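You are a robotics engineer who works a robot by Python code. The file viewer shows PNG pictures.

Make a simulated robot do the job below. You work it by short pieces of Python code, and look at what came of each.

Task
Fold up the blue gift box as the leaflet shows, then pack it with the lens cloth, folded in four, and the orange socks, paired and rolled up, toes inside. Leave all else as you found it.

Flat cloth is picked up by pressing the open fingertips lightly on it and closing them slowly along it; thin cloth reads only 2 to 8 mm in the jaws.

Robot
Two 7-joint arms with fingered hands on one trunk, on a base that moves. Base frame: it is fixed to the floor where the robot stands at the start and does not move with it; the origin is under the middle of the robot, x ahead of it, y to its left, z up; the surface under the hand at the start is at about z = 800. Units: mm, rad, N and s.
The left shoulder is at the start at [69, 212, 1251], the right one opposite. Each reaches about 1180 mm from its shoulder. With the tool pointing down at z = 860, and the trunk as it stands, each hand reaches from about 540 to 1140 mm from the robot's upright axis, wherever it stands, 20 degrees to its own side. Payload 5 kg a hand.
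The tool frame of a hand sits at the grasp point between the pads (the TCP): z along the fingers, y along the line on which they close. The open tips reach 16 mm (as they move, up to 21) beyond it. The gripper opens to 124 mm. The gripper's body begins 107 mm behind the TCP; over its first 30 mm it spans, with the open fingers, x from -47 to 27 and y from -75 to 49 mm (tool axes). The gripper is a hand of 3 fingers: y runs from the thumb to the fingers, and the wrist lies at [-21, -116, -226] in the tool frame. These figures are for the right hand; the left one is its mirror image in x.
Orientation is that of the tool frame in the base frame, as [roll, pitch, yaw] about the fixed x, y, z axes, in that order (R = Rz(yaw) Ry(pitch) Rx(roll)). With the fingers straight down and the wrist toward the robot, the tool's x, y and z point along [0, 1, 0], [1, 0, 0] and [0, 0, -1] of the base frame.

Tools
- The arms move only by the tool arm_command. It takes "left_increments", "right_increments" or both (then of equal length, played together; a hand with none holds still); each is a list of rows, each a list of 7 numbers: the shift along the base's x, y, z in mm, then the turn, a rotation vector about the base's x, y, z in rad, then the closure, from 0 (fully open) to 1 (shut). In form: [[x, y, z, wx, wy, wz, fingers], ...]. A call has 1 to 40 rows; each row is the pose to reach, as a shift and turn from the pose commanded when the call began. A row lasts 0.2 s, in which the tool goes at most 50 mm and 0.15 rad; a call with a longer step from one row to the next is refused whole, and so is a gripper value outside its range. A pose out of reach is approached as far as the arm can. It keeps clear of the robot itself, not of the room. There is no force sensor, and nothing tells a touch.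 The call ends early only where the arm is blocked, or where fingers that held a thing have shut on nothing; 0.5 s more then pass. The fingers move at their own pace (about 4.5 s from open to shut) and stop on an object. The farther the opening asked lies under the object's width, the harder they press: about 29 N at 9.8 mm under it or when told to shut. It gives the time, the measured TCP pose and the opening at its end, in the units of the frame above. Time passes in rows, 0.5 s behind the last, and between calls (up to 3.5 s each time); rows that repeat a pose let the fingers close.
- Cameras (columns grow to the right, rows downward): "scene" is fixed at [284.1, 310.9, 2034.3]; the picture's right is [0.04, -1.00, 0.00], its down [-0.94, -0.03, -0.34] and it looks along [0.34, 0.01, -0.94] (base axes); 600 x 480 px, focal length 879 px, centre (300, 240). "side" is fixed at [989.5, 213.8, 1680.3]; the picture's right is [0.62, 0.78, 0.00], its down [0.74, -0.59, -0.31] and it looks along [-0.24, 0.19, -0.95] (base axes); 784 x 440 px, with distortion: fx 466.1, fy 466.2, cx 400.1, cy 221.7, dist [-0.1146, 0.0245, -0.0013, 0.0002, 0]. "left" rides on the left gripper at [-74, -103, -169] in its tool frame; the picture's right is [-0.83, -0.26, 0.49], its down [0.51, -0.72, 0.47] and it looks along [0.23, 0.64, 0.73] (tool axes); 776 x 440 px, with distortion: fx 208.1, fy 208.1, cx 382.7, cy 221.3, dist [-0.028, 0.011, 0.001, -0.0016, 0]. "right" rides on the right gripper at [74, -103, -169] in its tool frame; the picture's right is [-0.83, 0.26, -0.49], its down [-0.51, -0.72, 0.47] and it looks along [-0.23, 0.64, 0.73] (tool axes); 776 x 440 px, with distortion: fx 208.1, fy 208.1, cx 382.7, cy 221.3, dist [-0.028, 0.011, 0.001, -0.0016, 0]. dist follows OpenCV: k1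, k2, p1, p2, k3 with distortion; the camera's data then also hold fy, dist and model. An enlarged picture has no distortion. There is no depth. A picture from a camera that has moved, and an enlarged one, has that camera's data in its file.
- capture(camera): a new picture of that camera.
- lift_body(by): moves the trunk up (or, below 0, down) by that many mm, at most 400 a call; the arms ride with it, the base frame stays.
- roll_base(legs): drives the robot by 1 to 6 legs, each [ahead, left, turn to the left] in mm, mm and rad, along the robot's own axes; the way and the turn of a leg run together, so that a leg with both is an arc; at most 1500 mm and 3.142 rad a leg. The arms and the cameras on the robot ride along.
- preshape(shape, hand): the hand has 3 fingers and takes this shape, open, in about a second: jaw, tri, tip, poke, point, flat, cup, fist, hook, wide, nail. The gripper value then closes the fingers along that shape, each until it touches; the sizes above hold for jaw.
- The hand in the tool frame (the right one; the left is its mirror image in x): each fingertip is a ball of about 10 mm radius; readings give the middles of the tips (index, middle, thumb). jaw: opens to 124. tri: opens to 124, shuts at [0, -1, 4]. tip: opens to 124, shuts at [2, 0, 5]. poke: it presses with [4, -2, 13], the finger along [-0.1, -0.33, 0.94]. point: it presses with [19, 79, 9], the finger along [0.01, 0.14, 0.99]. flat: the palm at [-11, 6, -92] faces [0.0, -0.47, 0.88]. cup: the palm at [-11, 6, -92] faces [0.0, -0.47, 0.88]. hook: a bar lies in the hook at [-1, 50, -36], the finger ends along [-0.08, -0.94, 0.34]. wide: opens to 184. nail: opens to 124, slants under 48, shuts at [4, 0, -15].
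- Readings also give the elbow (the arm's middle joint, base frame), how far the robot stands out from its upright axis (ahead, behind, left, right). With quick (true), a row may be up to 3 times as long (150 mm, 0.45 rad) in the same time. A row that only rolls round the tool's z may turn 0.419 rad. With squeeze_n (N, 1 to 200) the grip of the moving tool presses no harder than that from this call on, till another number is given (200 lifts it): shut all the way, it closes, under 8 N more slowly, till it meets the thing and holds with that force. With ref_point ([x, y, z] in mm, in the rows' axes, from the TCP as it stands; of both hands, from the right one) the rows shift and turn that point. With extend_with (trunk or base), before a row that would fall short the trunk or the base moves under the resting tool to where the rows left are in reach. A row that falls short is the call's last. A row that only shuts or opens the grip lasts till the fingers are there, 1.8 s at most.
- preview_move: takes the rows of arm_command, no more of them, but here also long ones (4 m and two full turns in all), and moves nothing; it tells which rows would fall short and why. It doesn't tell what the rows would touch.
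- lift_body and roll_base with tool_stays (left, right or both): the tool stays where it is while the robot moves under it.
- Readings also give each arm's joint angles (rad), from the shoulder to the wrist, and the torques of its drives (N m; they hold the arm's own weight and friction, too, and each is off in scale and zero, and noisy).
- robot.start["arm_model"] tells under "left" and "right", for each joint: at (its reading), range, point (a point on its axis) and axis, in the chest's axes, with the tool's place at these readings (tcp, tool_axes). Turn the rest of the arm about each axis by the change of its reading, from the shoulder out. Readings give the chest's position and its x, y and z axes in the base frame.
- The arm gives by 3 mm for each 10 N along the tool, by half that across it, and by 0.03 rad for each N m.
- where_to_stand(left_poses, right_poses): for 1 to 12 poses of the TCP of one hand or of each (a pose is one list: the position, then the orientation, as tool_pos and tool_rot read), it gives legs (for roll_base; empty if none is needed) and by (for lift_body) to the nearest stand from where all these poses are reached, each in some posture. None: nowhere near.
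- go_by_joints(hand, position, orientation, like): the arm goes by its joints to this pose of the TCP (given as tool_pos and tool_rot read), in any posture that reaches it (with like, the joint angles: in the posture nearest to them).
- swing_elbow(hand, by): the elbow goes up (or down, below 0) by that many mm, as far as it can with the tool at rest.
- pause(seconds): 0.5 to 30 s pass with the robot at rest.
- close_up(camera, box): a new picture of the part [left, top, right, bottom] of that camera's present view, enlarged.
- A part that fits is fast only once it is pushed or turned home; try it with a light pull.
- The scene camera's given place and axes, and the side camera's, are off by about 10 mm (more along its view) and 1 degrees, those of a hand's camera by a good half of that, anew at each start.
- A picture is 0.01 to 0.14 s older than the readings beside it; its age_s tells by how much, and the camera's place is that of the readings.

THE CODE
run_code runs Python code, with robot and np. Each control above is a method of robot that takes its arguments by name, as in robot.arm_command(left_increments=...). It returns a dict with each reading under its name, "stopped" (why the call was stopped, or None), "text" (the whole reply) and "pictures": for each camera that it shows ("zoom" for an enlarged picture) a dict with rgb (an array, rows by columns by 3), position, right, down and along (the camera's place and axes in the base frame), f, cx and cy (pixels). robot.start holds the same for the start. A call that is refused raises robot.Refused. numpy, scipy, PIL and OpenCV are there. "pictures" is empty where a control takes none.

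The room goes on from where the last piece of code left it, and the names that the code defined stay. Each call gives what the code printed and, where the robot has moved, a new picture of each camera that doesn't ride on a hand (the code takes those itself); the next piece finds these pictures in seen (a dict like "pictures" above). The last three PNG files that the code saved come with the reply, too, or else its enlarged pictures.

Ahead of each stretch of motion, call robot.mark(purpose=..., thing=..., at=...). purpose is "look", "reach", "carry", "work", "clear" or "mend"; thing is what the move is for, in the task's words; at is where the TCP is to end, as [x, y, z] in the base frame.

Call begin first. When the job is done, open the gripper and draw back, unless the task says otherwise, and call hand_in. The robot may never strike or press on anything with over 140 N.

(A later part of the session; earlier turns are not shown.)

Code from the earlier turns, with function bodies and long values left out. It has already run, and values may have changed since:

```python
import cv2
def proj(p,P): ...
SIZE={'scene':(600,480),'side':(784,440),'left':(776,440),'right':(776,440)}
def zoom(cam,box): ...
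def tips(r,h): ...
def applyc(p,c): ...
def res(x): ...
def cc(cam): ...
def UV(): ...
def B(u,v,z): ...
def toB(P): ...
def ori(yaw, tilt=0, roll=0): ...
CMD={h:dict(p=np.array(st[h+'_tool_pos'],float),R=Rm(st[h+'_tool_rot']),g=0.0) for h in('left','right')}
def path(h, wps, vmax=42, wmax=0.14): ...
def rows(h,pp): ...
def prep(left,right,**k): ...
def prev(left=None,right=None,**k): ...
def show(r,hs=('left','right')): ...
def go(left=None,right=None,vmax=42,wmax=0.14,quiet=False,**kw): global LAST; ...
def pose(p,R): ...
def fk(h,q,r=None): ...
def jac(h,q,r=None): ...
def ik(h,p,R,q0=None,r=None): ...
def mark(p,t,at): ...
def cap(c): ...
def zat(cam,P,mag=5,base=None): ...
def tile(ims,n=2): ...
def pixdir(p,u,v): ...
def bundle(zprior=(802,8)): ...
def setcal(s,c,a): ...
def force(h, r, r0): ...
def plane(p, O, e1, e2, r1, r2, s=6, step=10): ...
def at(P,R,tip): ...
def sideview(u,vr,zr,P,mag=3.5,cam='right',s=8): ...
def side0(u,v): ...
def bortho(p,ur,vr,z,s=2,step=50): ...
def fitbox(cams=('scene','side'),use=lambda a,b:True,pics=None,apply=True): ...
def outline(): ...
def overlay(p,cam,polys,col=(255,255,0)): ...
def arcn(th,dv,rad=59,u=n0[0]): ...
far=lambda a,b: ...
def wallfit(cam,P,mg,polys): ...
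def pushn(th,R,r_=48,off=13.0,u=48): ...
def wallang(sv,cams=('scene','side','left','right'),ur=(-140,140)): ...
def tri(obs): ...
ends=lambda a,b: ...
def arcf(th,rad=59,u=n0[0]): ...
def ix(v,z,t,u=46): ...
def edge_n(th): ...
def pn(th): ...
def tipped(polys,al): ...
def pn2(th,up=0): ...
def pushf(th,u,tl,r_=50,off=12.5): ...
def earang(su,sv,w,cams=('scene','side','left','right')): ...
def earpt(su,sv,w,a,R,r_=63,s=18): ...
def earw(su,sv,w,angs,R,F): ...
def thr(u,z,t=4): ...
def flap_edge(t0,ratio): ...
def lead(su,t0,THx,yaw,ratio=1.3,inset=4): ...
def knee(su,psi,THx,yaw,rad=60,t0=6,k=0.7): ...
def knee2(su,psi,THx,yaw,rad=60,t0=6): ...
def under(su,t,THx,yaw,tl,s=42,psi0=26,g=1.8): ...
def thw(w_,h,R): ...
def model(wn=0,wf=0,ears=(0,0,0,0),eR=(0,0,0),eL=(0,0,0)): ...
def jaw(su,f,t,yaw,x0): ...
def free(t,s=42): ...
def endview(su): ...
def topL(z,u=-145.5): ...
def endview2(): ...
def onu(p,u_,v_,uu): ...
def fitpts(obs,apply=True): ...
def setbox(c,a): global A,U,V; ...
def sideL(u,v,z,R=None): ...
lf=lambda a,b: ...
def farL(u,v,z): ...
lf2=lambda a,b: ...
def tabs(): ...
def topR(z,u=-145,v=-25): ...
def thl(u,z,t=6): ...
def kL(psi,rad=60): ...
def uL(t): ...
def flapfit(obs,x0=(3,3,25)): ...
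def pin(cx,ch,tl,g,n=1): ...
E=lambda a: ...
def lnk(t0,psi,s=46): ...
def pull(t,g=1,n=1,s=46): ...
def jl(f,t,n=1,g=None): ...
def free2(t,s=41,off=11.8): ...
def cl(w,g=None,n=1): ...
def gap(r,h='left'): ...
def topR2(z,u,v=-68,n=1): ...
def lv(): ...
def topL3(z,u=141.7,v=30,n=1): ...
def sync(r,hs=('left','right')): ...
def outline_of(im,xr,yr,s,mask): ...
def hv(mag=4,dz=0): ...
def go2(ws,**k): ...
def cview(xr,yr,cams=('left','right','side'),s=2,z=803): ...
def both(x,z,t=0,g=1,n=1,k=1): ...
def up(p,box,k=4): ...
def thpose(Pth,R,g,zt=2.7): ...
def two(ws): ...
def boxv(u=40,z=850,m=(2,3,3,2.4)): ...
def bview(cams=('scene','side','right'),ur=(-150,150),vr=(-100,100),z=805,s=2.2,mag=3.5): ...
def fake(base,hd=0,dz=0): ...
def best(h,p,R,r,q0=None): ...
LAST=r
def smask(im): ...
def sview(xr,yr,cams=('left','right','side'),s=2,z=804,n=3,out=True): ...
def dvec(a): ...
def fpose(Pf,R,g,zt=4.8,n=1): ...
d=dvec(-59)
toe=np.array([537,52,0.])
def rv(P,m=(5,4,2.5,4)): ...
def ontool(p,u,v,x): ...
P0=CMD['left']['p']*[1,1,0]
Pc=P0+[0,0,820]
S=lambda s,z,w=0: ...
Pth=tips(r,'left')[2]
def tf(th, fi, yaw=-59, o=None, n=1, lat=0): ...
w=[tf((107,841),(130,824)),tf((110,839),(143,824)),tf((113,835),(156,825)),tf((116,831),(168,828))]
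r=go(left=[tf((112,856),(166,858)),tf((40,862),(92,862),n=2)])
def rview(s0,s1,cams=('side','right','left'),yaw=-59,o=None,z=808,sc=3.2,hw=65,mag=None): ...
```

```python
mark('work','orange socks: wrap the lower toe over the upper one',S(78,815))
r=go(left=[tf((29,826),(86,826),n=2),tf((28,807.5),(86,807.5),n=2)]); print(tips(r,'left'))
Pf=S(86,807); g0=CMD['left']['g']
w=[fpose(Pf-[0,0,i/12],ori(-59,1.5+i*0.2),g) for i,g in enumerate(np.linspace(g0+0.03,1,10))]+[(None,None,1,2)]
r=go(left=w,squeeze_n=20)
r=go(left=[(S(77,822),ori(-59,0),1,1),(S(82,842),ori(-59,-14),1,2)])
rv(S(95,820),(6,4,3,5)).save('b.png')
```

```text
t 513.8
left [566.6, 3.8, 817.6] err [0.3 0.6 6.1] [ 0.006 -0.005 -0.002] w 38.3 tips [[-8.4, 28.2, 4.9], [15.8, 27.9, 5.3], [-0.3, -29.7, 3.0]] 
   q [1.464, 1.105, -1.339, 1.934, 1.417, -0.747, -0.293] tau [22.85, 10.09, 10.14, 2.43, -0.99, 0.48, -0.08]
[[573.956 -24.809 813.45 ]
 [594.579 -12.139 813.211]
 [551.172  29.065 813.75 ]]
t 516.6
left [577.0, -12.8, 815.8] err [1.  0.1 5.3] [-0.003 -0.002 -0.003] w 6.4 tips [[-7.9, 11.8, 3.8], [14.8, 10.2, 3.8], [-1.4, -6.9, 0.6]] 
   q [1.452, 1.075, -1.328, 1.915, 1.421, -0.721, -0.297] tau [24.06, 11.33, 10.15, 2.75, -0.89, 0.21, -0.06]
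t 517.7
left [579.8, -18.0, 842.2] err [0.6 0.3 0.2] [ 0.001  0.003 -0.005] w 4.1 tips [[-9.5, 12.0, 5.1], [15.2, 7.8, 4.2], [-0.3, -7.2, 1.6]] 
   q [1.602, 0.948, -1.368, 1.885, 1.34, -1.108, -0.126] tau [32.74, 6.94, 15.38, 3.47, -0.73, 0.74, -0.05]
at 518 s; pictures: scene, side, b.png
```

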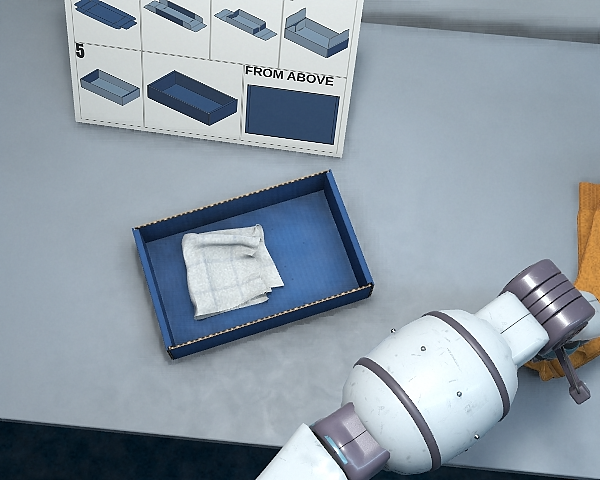

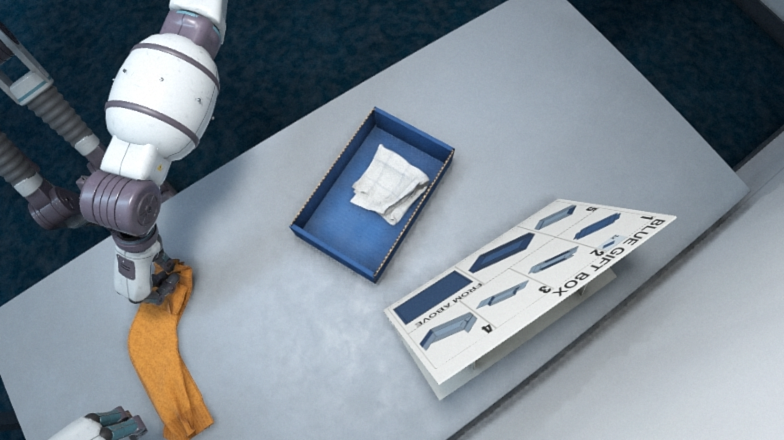

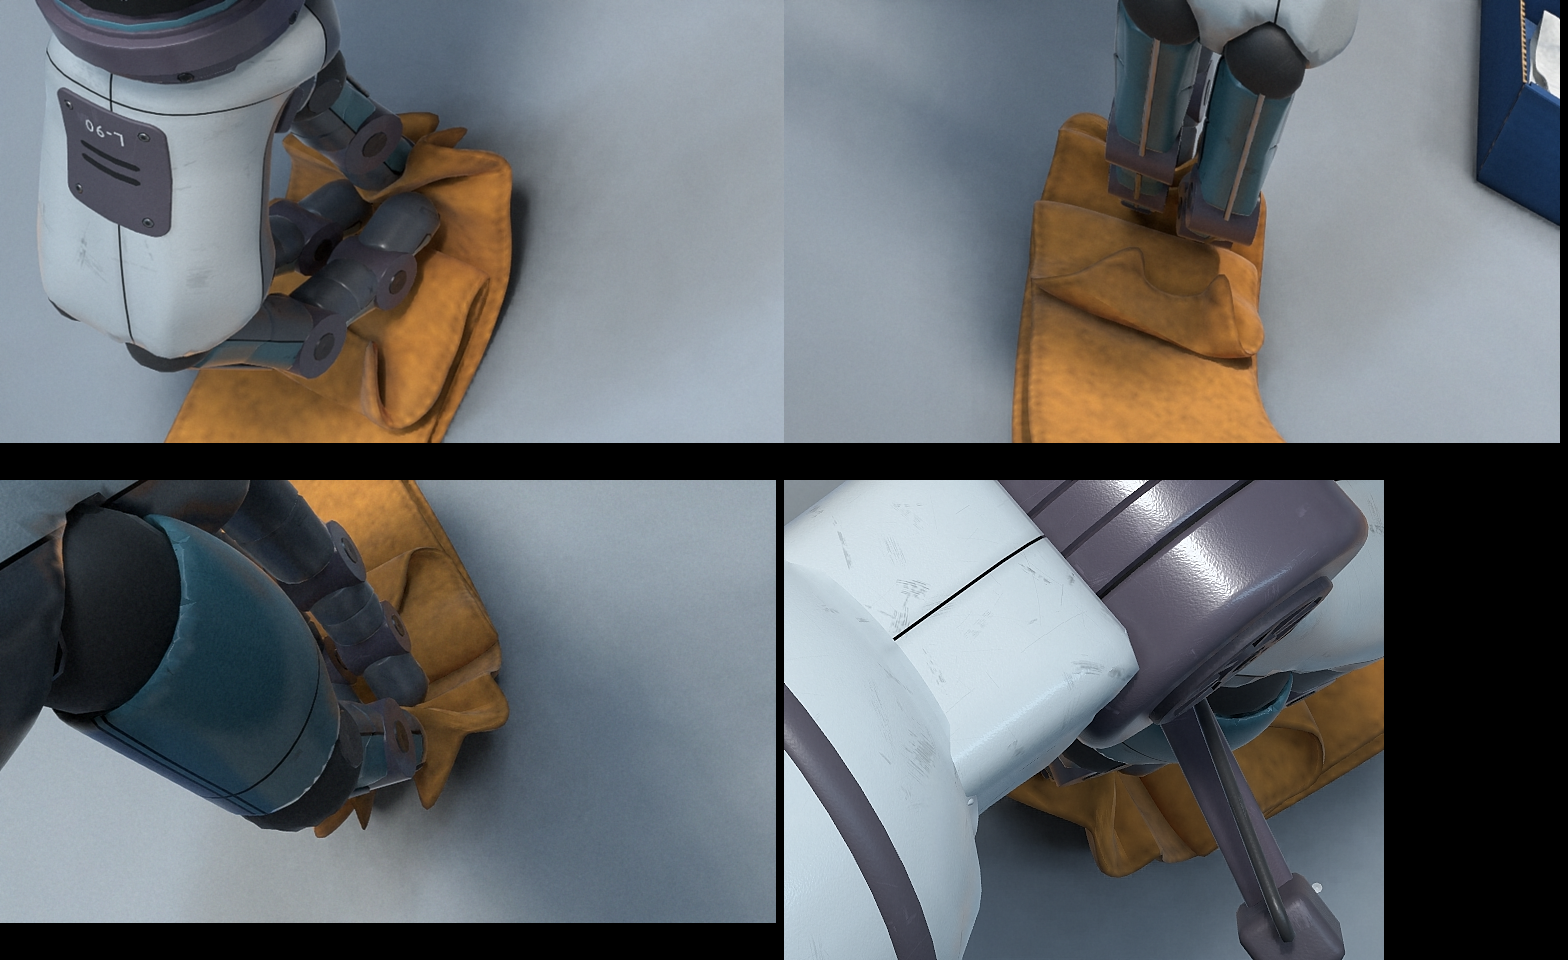

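```python
mark('work','orange socks: roll, wrap the lower toe over the core',S(165,872))
r=go(left=[(S(100,866),ori(-59,-20),1,2),(S(130,880),ori(-59,-26),1,2),(S(165,876),ori(-59,-32),1,2)])
rv(S(135,830),(6,3,2.5,4)).save('b.png')
```

```text
t 519.6
left [622.3, -88.3, 876.9] err [0.3 1.1 0.9] [-0.003  0.001 -0.006] w 4.1 tips [[-9.5, 12.0, 5.1], [14.2, 8.0, 2.5], [-0.3, -7.2, 1.6]] 
   q [1.77, 0.634, -1.463, 1.648, 1.363, -1.452, -0.03] tau [40.0, 0.79, 15.6, 2.95, -0.89, 0.29, -0.02]
at 520 s; pictures: scene, side, b.png
```

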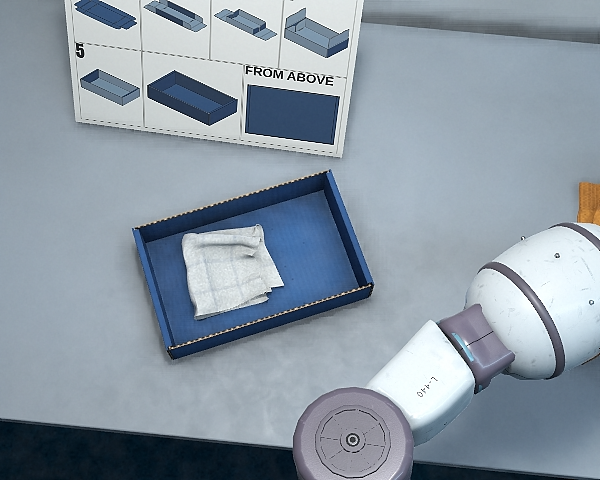

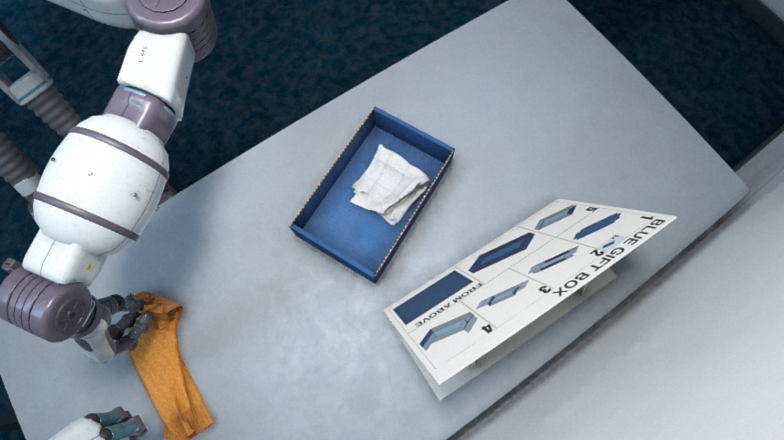

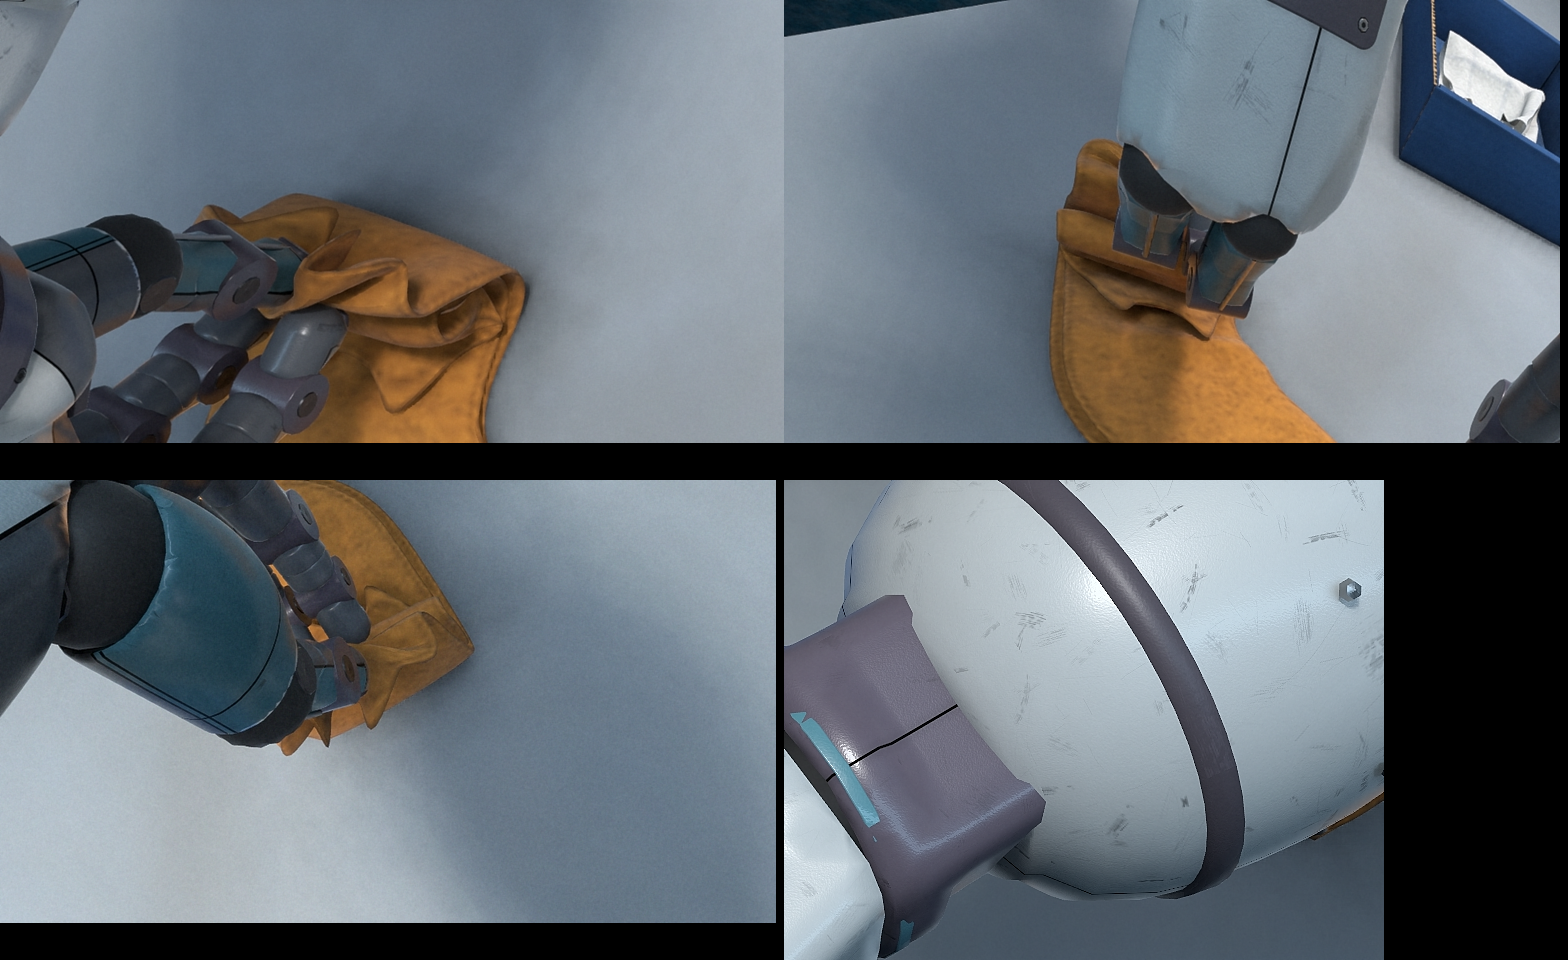

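```python
r=go(left=[(S(190,866,2),ori(-57,-40),1,2),(S(205,850,3),ori(-55,-48),1,2)])
rv(S(175,825),(6,3,2.5,4)).save('b.png'); rview(100,290).save('a.png')
```

```text
t 521.7
left [645.7, -121.9, 849.5] err [ 0.5  0.3 -0.5] [ 0.001  0.007 -0.007] w 4.1 tips [[-9.5, 12.0, 5.1], [14.2, 8.0, 2.5], [-0.3, -7.2, 1.6]] 
   q [1.791, 0.391, -1.546, 1.337, 1.374, -1.653, -0.01] tau [45.0, -1.93, 14.34, 2.26, -0.75, -0.27, -0.07]
at 522 s; pictures: scene, side, b.png, a.png
```

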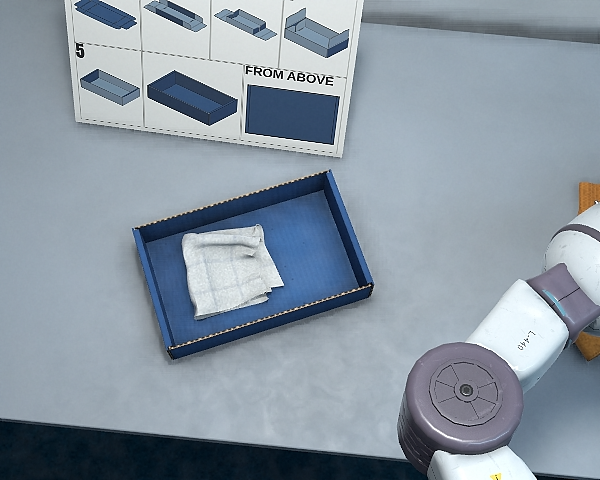

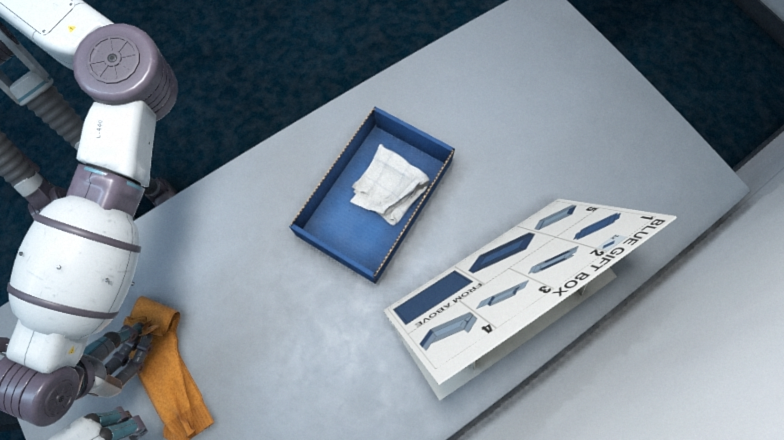

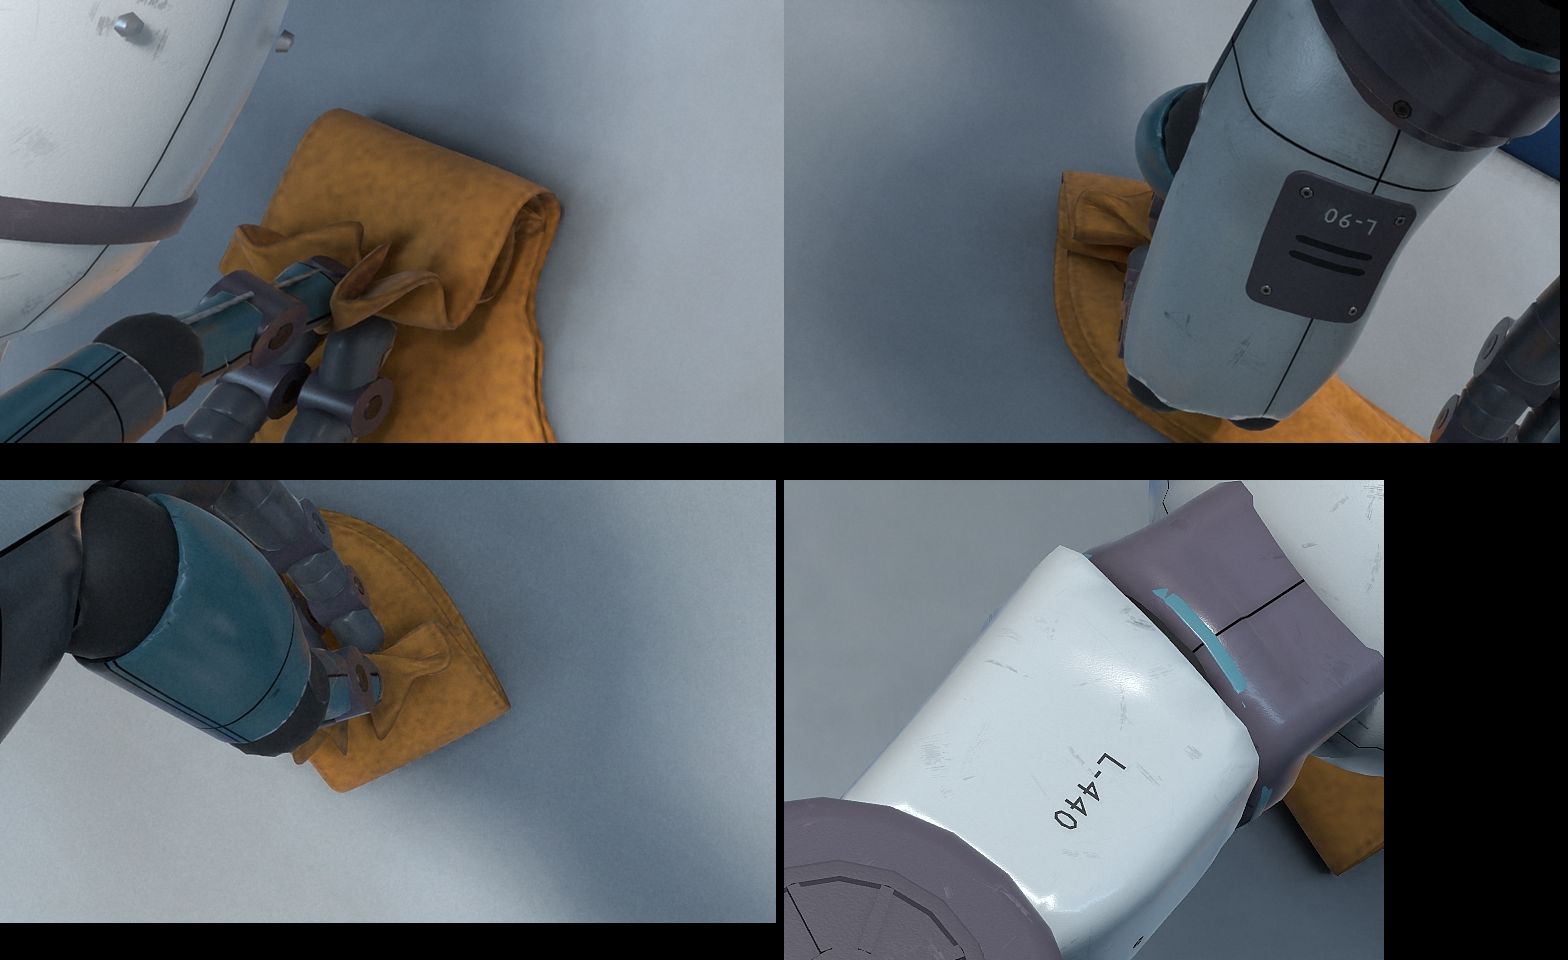

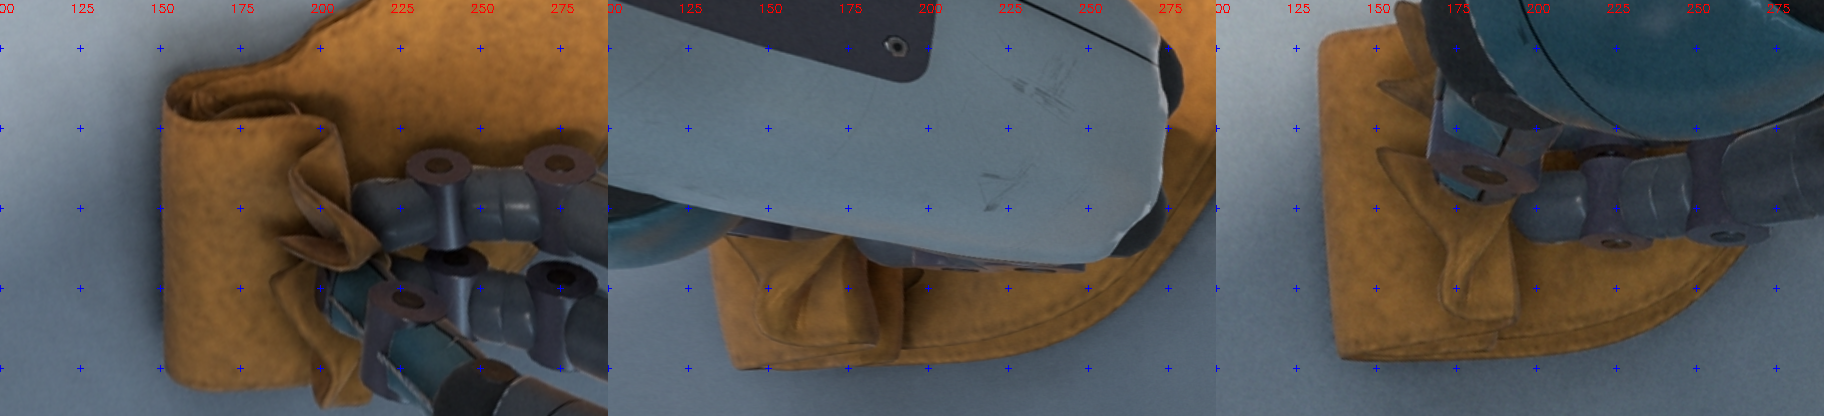

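```python
import inspect
print(CMD)
print(LAST['text'])
rv(np.array([643,-124,820]),None) if False else None
for c in ['scene','side','left','right']:
    p=robot.capture(camera=c)
```

```text
{'left': {'p': array([ 645.154, -122.174,  850.   ]), 'R': array([[ 0.819,  0.384, -0.426],
       [ 0.574, -0.548,  0.609],
       [-0.   , -0.743, -0.669]]), 'g': 1.0}, 'right': {'p': array([ 790., -230.,  900.]), 'R': array([[-0.999, -0.035,  0.   ],
       [-0.035,  0.999,  0.   ],
       [ 0.   ,  0.   , -1.   ]]), 'g': 0.74}}
clock: 521.7
left_tool_pos: [645.7, -121.9, 849.5]
left_tool_rot: [-2.299, 0.005, 0.604]
left_width: 4.1
left_shape: jaw
left_fingertips: [[-9.5, 12.0, 5.1], [14.2, 8.0, 2.5], [-0.3, -7.2, 1.6]]
left_joint angles: [1.791, 0.391, -1.546, 1.337, 1.374, -1.653, -0.01]
left_joint torques: [45.0, -1.93, 14.34, 2.26, -0.75, -0.27, -0.07]
left_elbow: [435.1, 153.0, 1144.0]
right_tool_pos: [790.1, -228.5, 900.6]
right_tool_rot: [3.142, 0.002, -3.107]
right_width: 30.7
right_shape: jaw
right_fingertips: [[8.4, 24.3, 4.9], [-16.3, 26.3, 5.2], [-0.8, -27.2, 4.2]]
right_joint angles: [1.833, 0.398, -1.473, 1.026, 1.979, -1.164, -1.124]
right_joint torques: [49.95, -0.32, 15.26, 3.42, 1.26, 0.32, 0.02]
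right_elbow: [438.0, -572.0, 1165.2]
left joints allow a turn about the tool's z of: [0.349, -2.269]
trunk travel left (down, up): [-444.0, 119.0]
robot x, y, heading: [-75.2, -209.1, -0.001]
stands out: [960.0, 260.0, 440.0, 450.0]
chest position: [-26.5, -207.3, 1259.3]
chest axes: [[0.897, -0.0017, -0.442], [0.0019, 1.0, -0.0001], [0.442, -0.0008, 0.897]]
at 522 s; pictures: none, as the robot has not moved
```

```python
rv(S(190,815),(4,3,2,3.5)).save('a.png')
tile([cap('side')['rgb'],cap('scene')['rgb'],cap('right')['rgb'],cap('left')['rgb']]).save('b.png')
sview((560,900),(-260,20),('side','scene','right'),s=1.8).save('c.png')
```

```text
at 522 s; pictures: a.png, b.png, c.png
```

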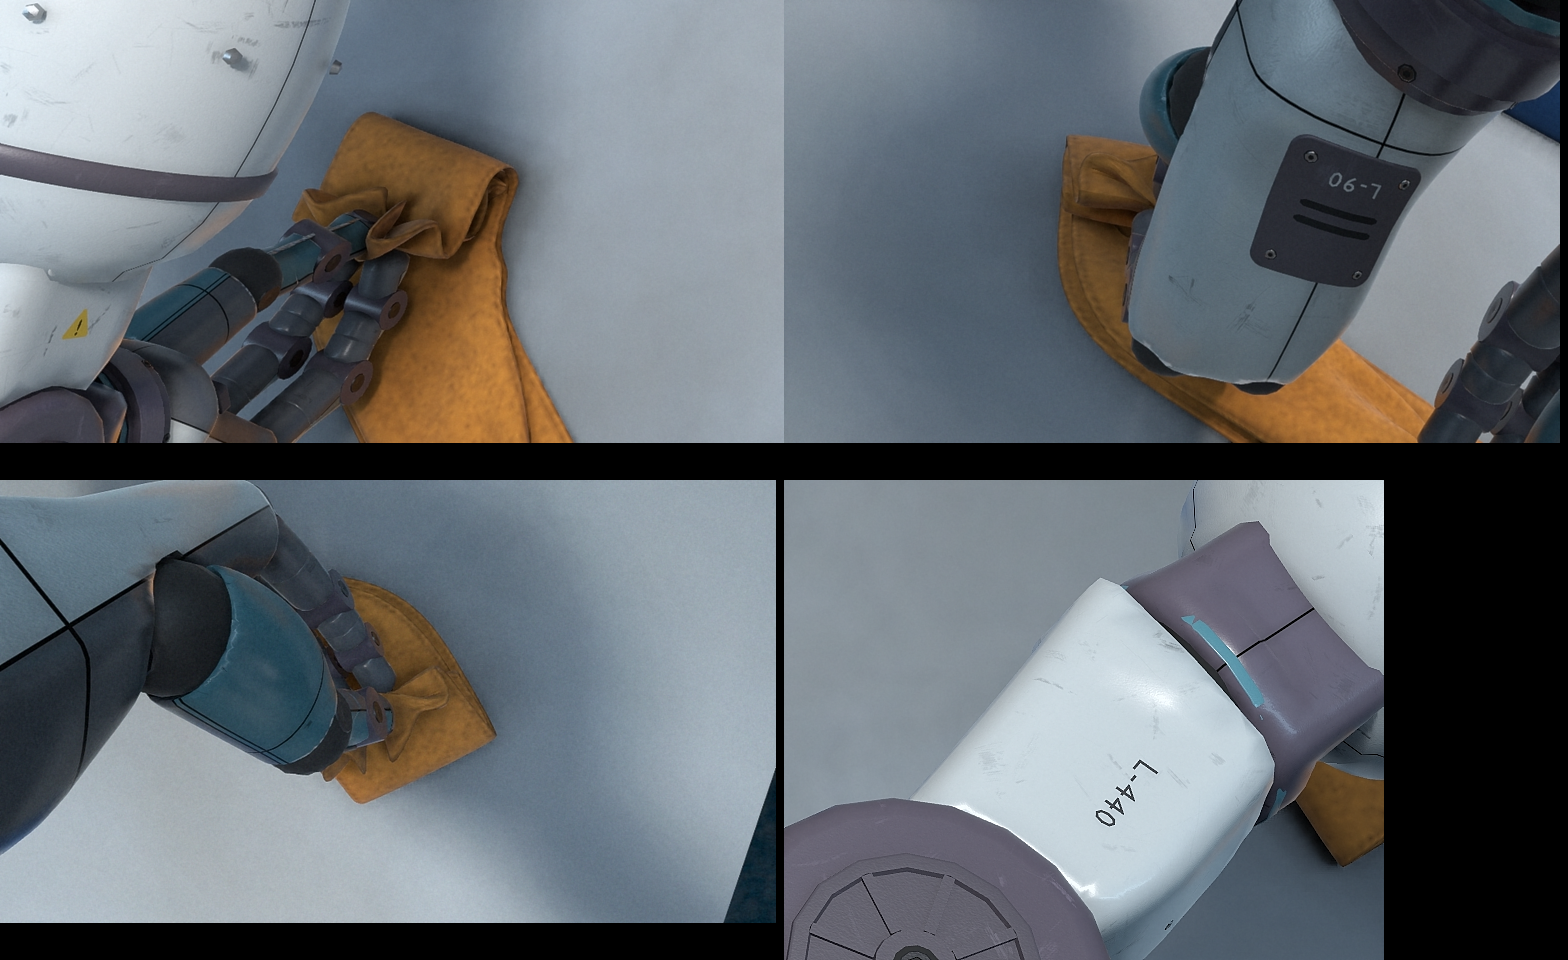

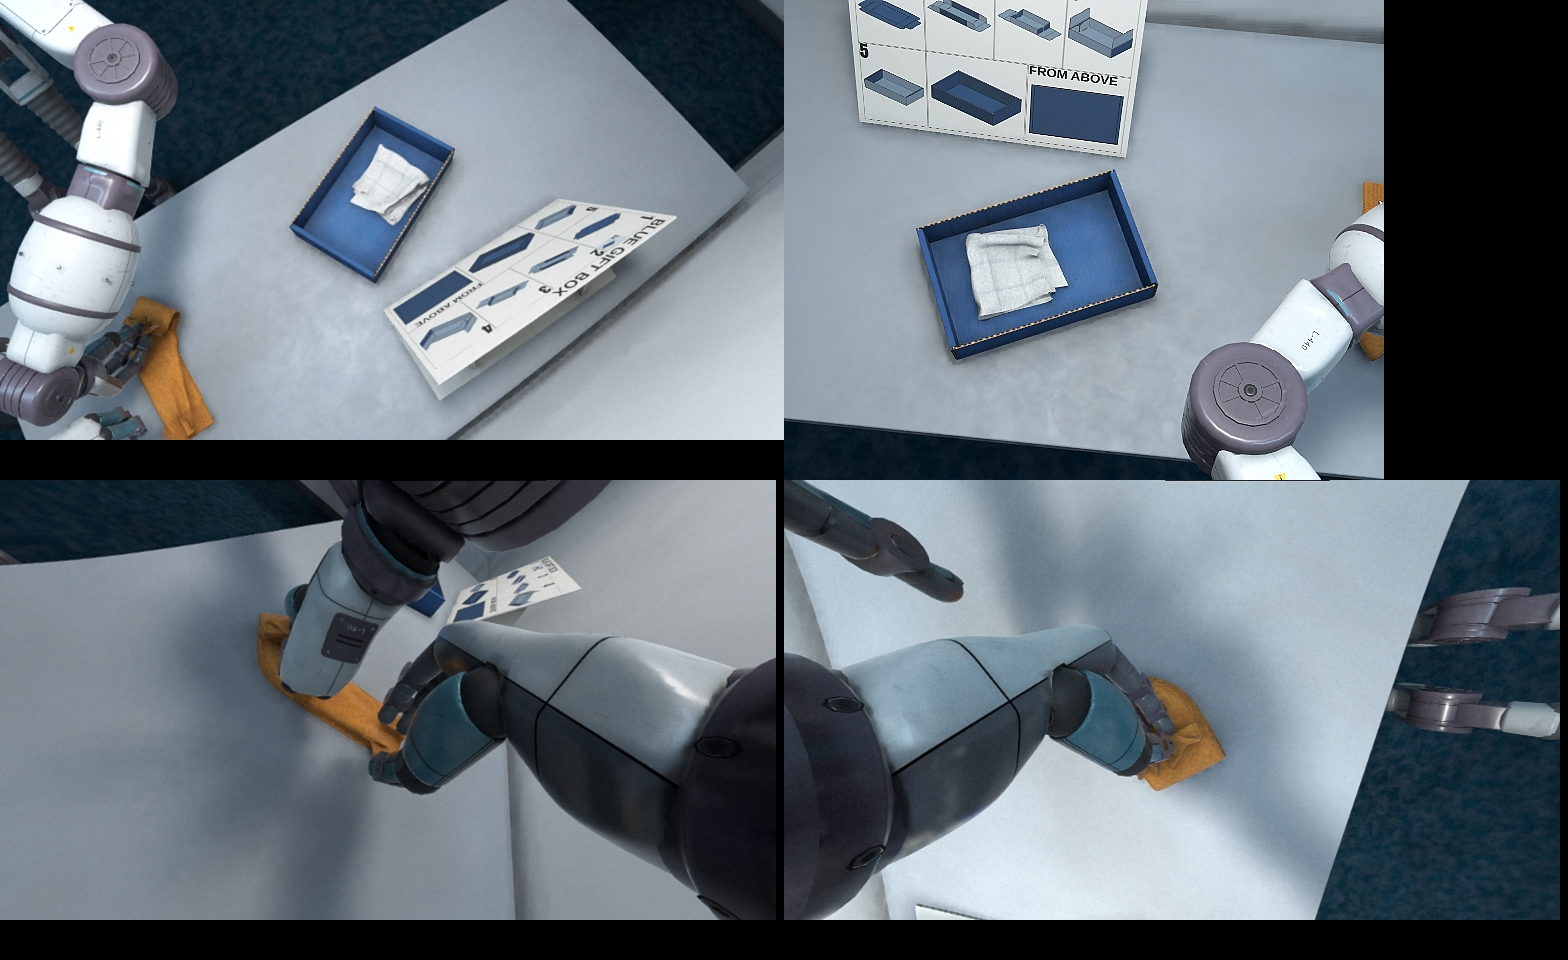

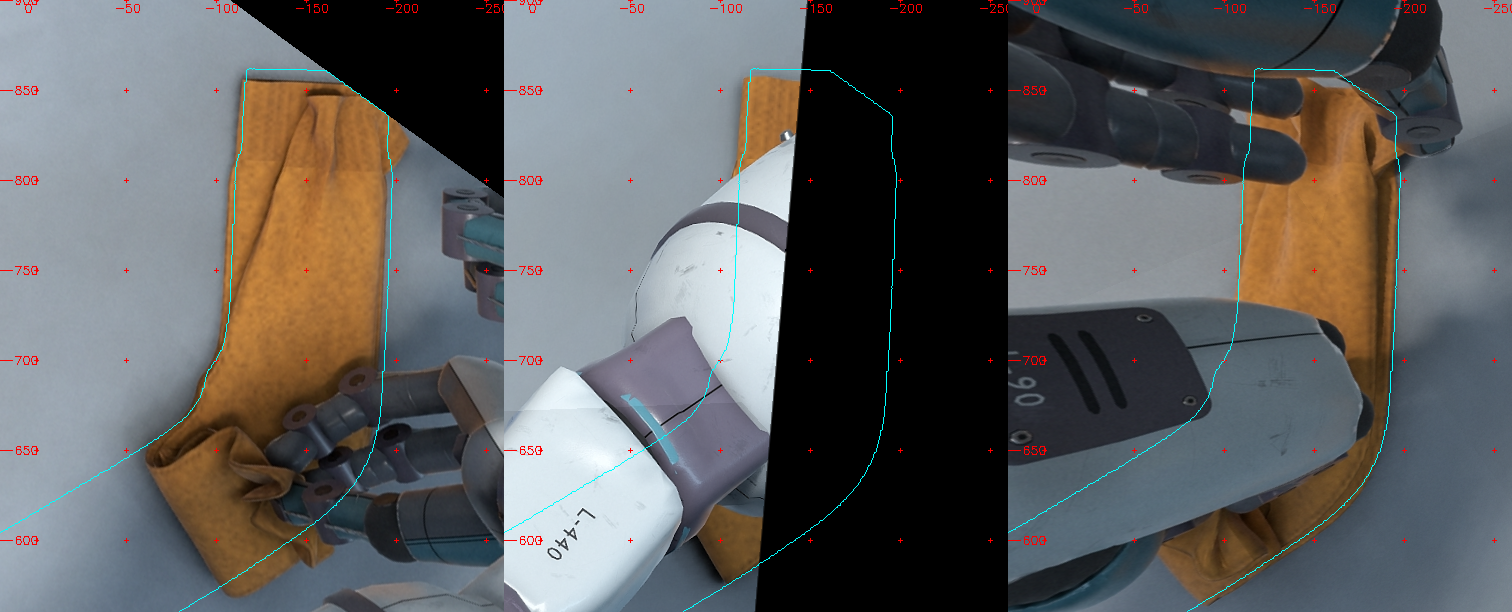

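```python
tile([up(zat('side',S(190,825),6),2),up(zat('left',S(180,825),4),2)],1).save('a.png') if False else None
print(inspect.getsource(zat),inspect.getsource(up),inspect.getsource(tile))
a=zat('side',S(190,825),6); b=zat('left',S(180,825),4)
print(type(a))
tile([a,b,zat('right',S(190,825),6)]).save('a.png')
```

```text
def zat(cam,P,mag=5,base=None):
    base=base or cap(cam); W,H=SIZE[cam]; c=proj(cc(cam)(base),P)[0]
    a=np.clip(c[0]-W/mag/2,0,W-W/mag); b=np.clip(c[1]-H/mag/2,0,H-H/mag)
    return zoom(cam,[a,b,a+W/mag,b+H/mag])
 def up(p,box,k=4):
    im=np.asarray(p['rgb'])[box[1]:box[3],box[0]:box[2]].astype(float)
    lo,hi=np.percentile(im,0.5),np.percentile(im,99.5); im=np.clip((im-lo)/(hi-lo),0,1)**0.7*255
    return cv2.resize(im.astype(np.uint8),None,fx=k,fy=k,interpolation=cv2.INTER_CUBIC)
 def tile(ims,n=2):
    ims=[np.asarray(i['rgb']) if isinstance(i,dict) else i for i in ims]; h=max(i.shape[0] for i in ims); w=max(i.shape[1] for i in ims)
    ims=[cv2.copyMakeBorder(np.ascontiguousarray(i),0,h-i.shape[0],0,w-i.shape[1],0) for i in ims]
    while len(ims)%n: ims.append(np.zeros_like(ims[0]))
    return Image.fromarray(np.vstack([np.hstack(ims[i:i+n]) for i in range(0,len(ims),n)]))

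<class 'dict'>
at 522 s; pictures: a.png
```

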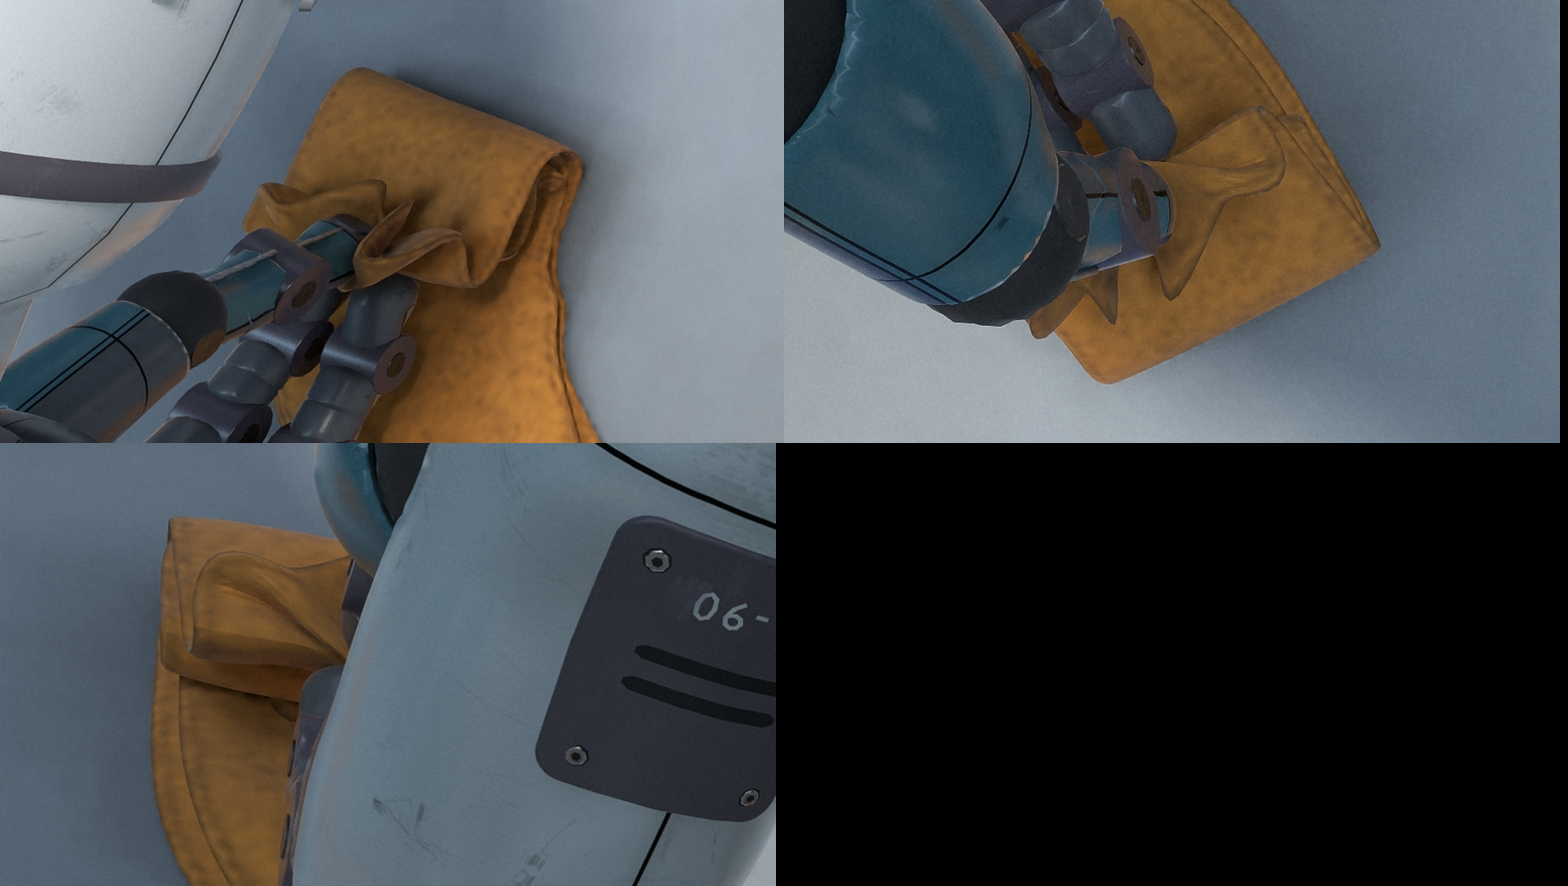

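```python
import numpy as np
Lw=[(S(210,837,3),ori(-55,-50),1.0,2), tf((205,840),(234,824),-57,n=2,lat=3), tf((203,858),(245,845),-57,n=1,lat=3), tf((140,870),(205,868),-59,n=1)]
for w in Lw: print(np.round(w[0]),np.round(w[2],2))
prev(left=Lw)
for P,R in [((810,-300,865),ori(92,30)),((820,-300,865),ori(100,30)),((800,-300,865),ori(85,30))]:
    prev(right=[(np.array(P,float),R,0.74)])
    q,e,m,el=best('right',np.array(P,float),R,LAST); print(q.round(2),round(e,1),round(m,2),el.round())
    print('cam',(np.array(P)+R@[74,-103,-169]).round())
# left reach along the leg
for x in (660,700,750,800,840):
    for t in (25,0,-30,-45,-55):
        q,e,m,el=best('left',np.array([x,-152,832.]),ori(-2,t),LAST); print(x,t,round(e,1),round(m,2),end=' | ')
    print()
```

```text
[ 648. -126.  837.] 1.0
[ 660. -132.  836.] 0.89
[ 662. -135.  855.] 0.81
[626. -96. 873.] 0.64
10 rows: every row is in reach
left fingertips at the last pose, as now bent (base frame): [[625.0, -110.0, 868.0], [643.0, -95.0, 870.0], [622.0, -90.0, 871.0]]
4 rows: every row is in reach
right fingertips at the last pose, as now bent (base frame): [[800.0, -275.0, 874.0], [825.0, -273.0, 874.0], [810.0, -320.0, 849.0]]
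[ 1.53  0.37 -0.88  0.71  2.08 -1.4  -1.57] 0.0 0.6 [ 402. -567. 1052.]
cam [ 742. -476.  960.]
4 rows: every row is in reach
right fingertips at the last pose, as now bent (base frame): [[807.0, -276.0, 874.0], [831.0, -271.0, 874.0], [823.0, -320.0, 849.0]]
[ 1.71  0.16 -0.93  0.17  2.08 -1.66 -1.85] 1.8 0.13 [ 450. -466. 1121.]
cam [ 777. -484.  960.]
4 rows: every row is in reach
right fingertips at the last pose, as now bent (base frame): [[793.0, -274.0, 874.0], [818.0, -275.0, 874.0], [798.0, -320.0, 849.0]]
[ 1.43  0.45 -0.81  0.93  2.01 -1.25 -1.42] 0.0 0.76 [ 369. -604. 1020.]
cam [ 711. -467.  960.]
660 25 0.0 0.5 | 660 0 0.0 0.63 | 660 -30 0.0 0.71 | 660 -45 0.0 0.62 | 660 -55 0.0 0.52 | 
700 25 0.0 0.59 | 700 0 0.0 0.74 | 700 -30 0.0 0.72 | 700 -45 0.0 0.6 | 700 -55 0.0 0.48 | 
750 25 0.0 0.72 | 750 0 0.0 0.84 | 750 -30 0.0 0.72 | 750 -45 0.0 0.57 | 750 -55 0.0 0.4 | 
800 25 0.0 0.86 | 800 0 0.0 0.89 | 800 -30 0.0 0.7 | 800 -45 0.0 0.39 | 800 -55 26.8 0.12 | 
840 25 0.0 0.93 | 840 0 0.0 0.86 | 840 -30 0.0 0.59 | 840 -45 23.3 0.12 | 840 -55 56.6 0.12 |
at 522 s; pictures: scene, side
```

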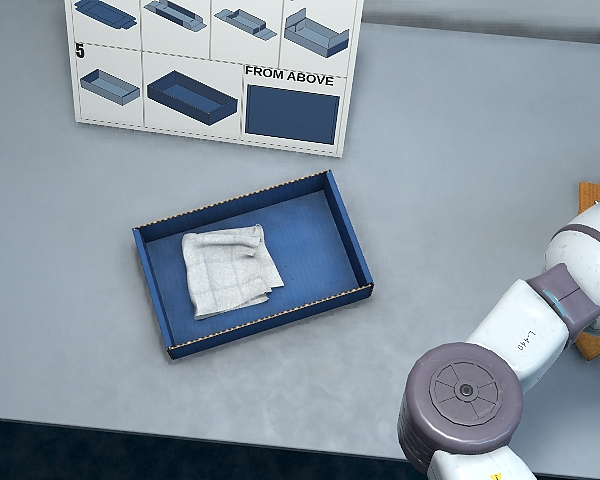

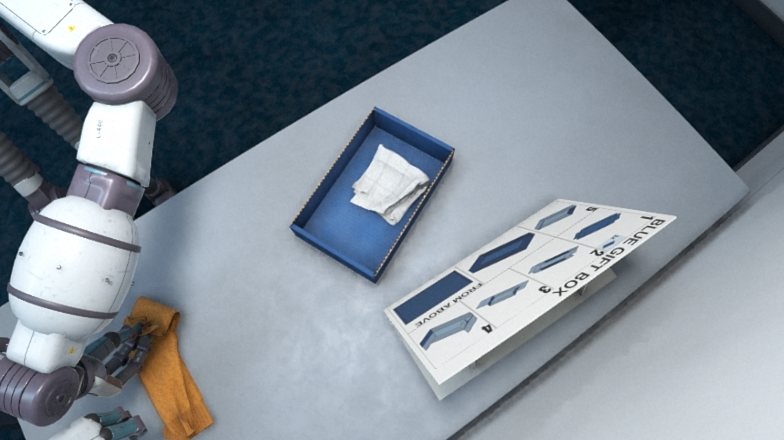

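```python
mark('work','orange socks',Lw[-1][0])
go(left=Lw,right=[(np.array([815.,-310,865]),ori(88,30),0.74,6)])
rv(S(180,815),(5,5,2.5,4)).save('a.png')
```

```text
t 524.2
left [625.4, -96.0, 874.0] err [-0.5 -0.1  1. ] [-0.    -0.002 -0.004] w 40.3 tips [[-9.2, 31.0, 4.3], [14.7, 30.6, 4.9], [-0.6, -32.2, 3.2]] 
   q [1.571, 0.874, -1.295, 1.85, 1.34, -0.929, -0.12] tau [33.74, 4.96, 15.46, 4.09, -0.81, 1.15, 0.03]
right [814.0, -307.9, 865.9] err [-1.   2.1  0.9] [-0.    -0.002  0.001] w 30.7 tips [[8.4, 24.3, 4.9], [-16.3, 26.3, 5.2], [-0.8, -27.2, 4.2]] 
   q [1.592, 0.457, -1.148, 0.773, 2.335, -1.251, -1.581] tau [47.88, 3.03, 12.4, 7.43, 1.89, -0.07, 0.17]
at 525 s; pictures: scene, side, a.png
```

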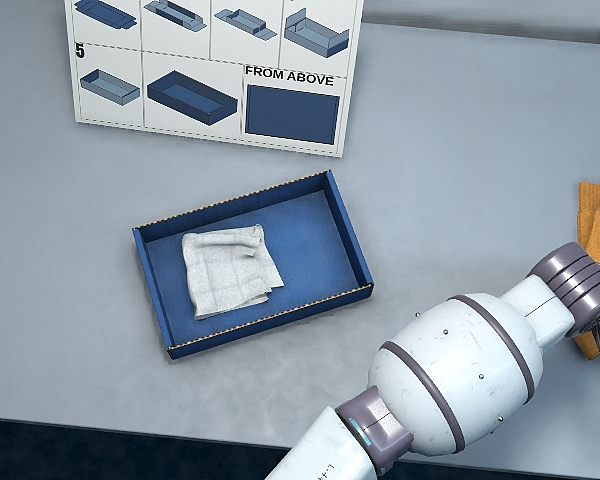

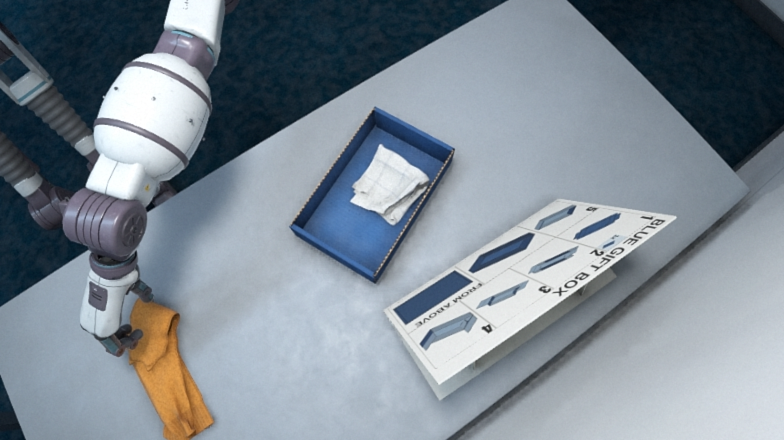

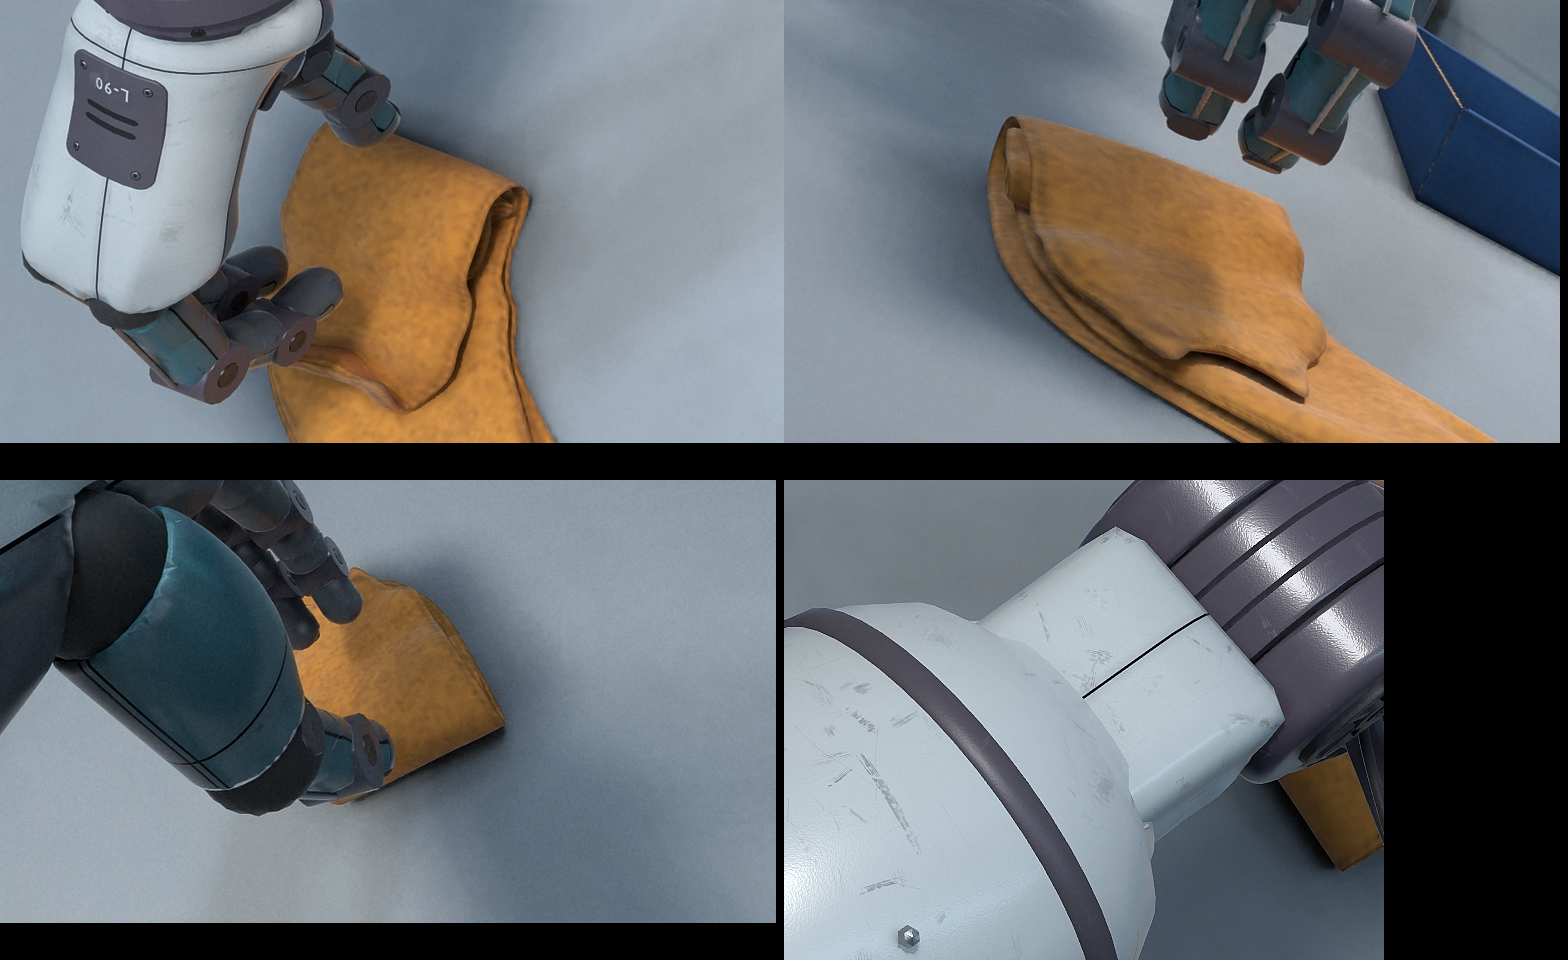

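```python
rview(110,290,('side','right','left'),z=812,sc=2.8).save('a.png')
tile([zat('side',S(195,815),6),zat('right',S(195,815),6),zat('left',S(195,815),3.5)]).save('b.png')
```

```text
at 525 s; pictures: a.png, b.png
```

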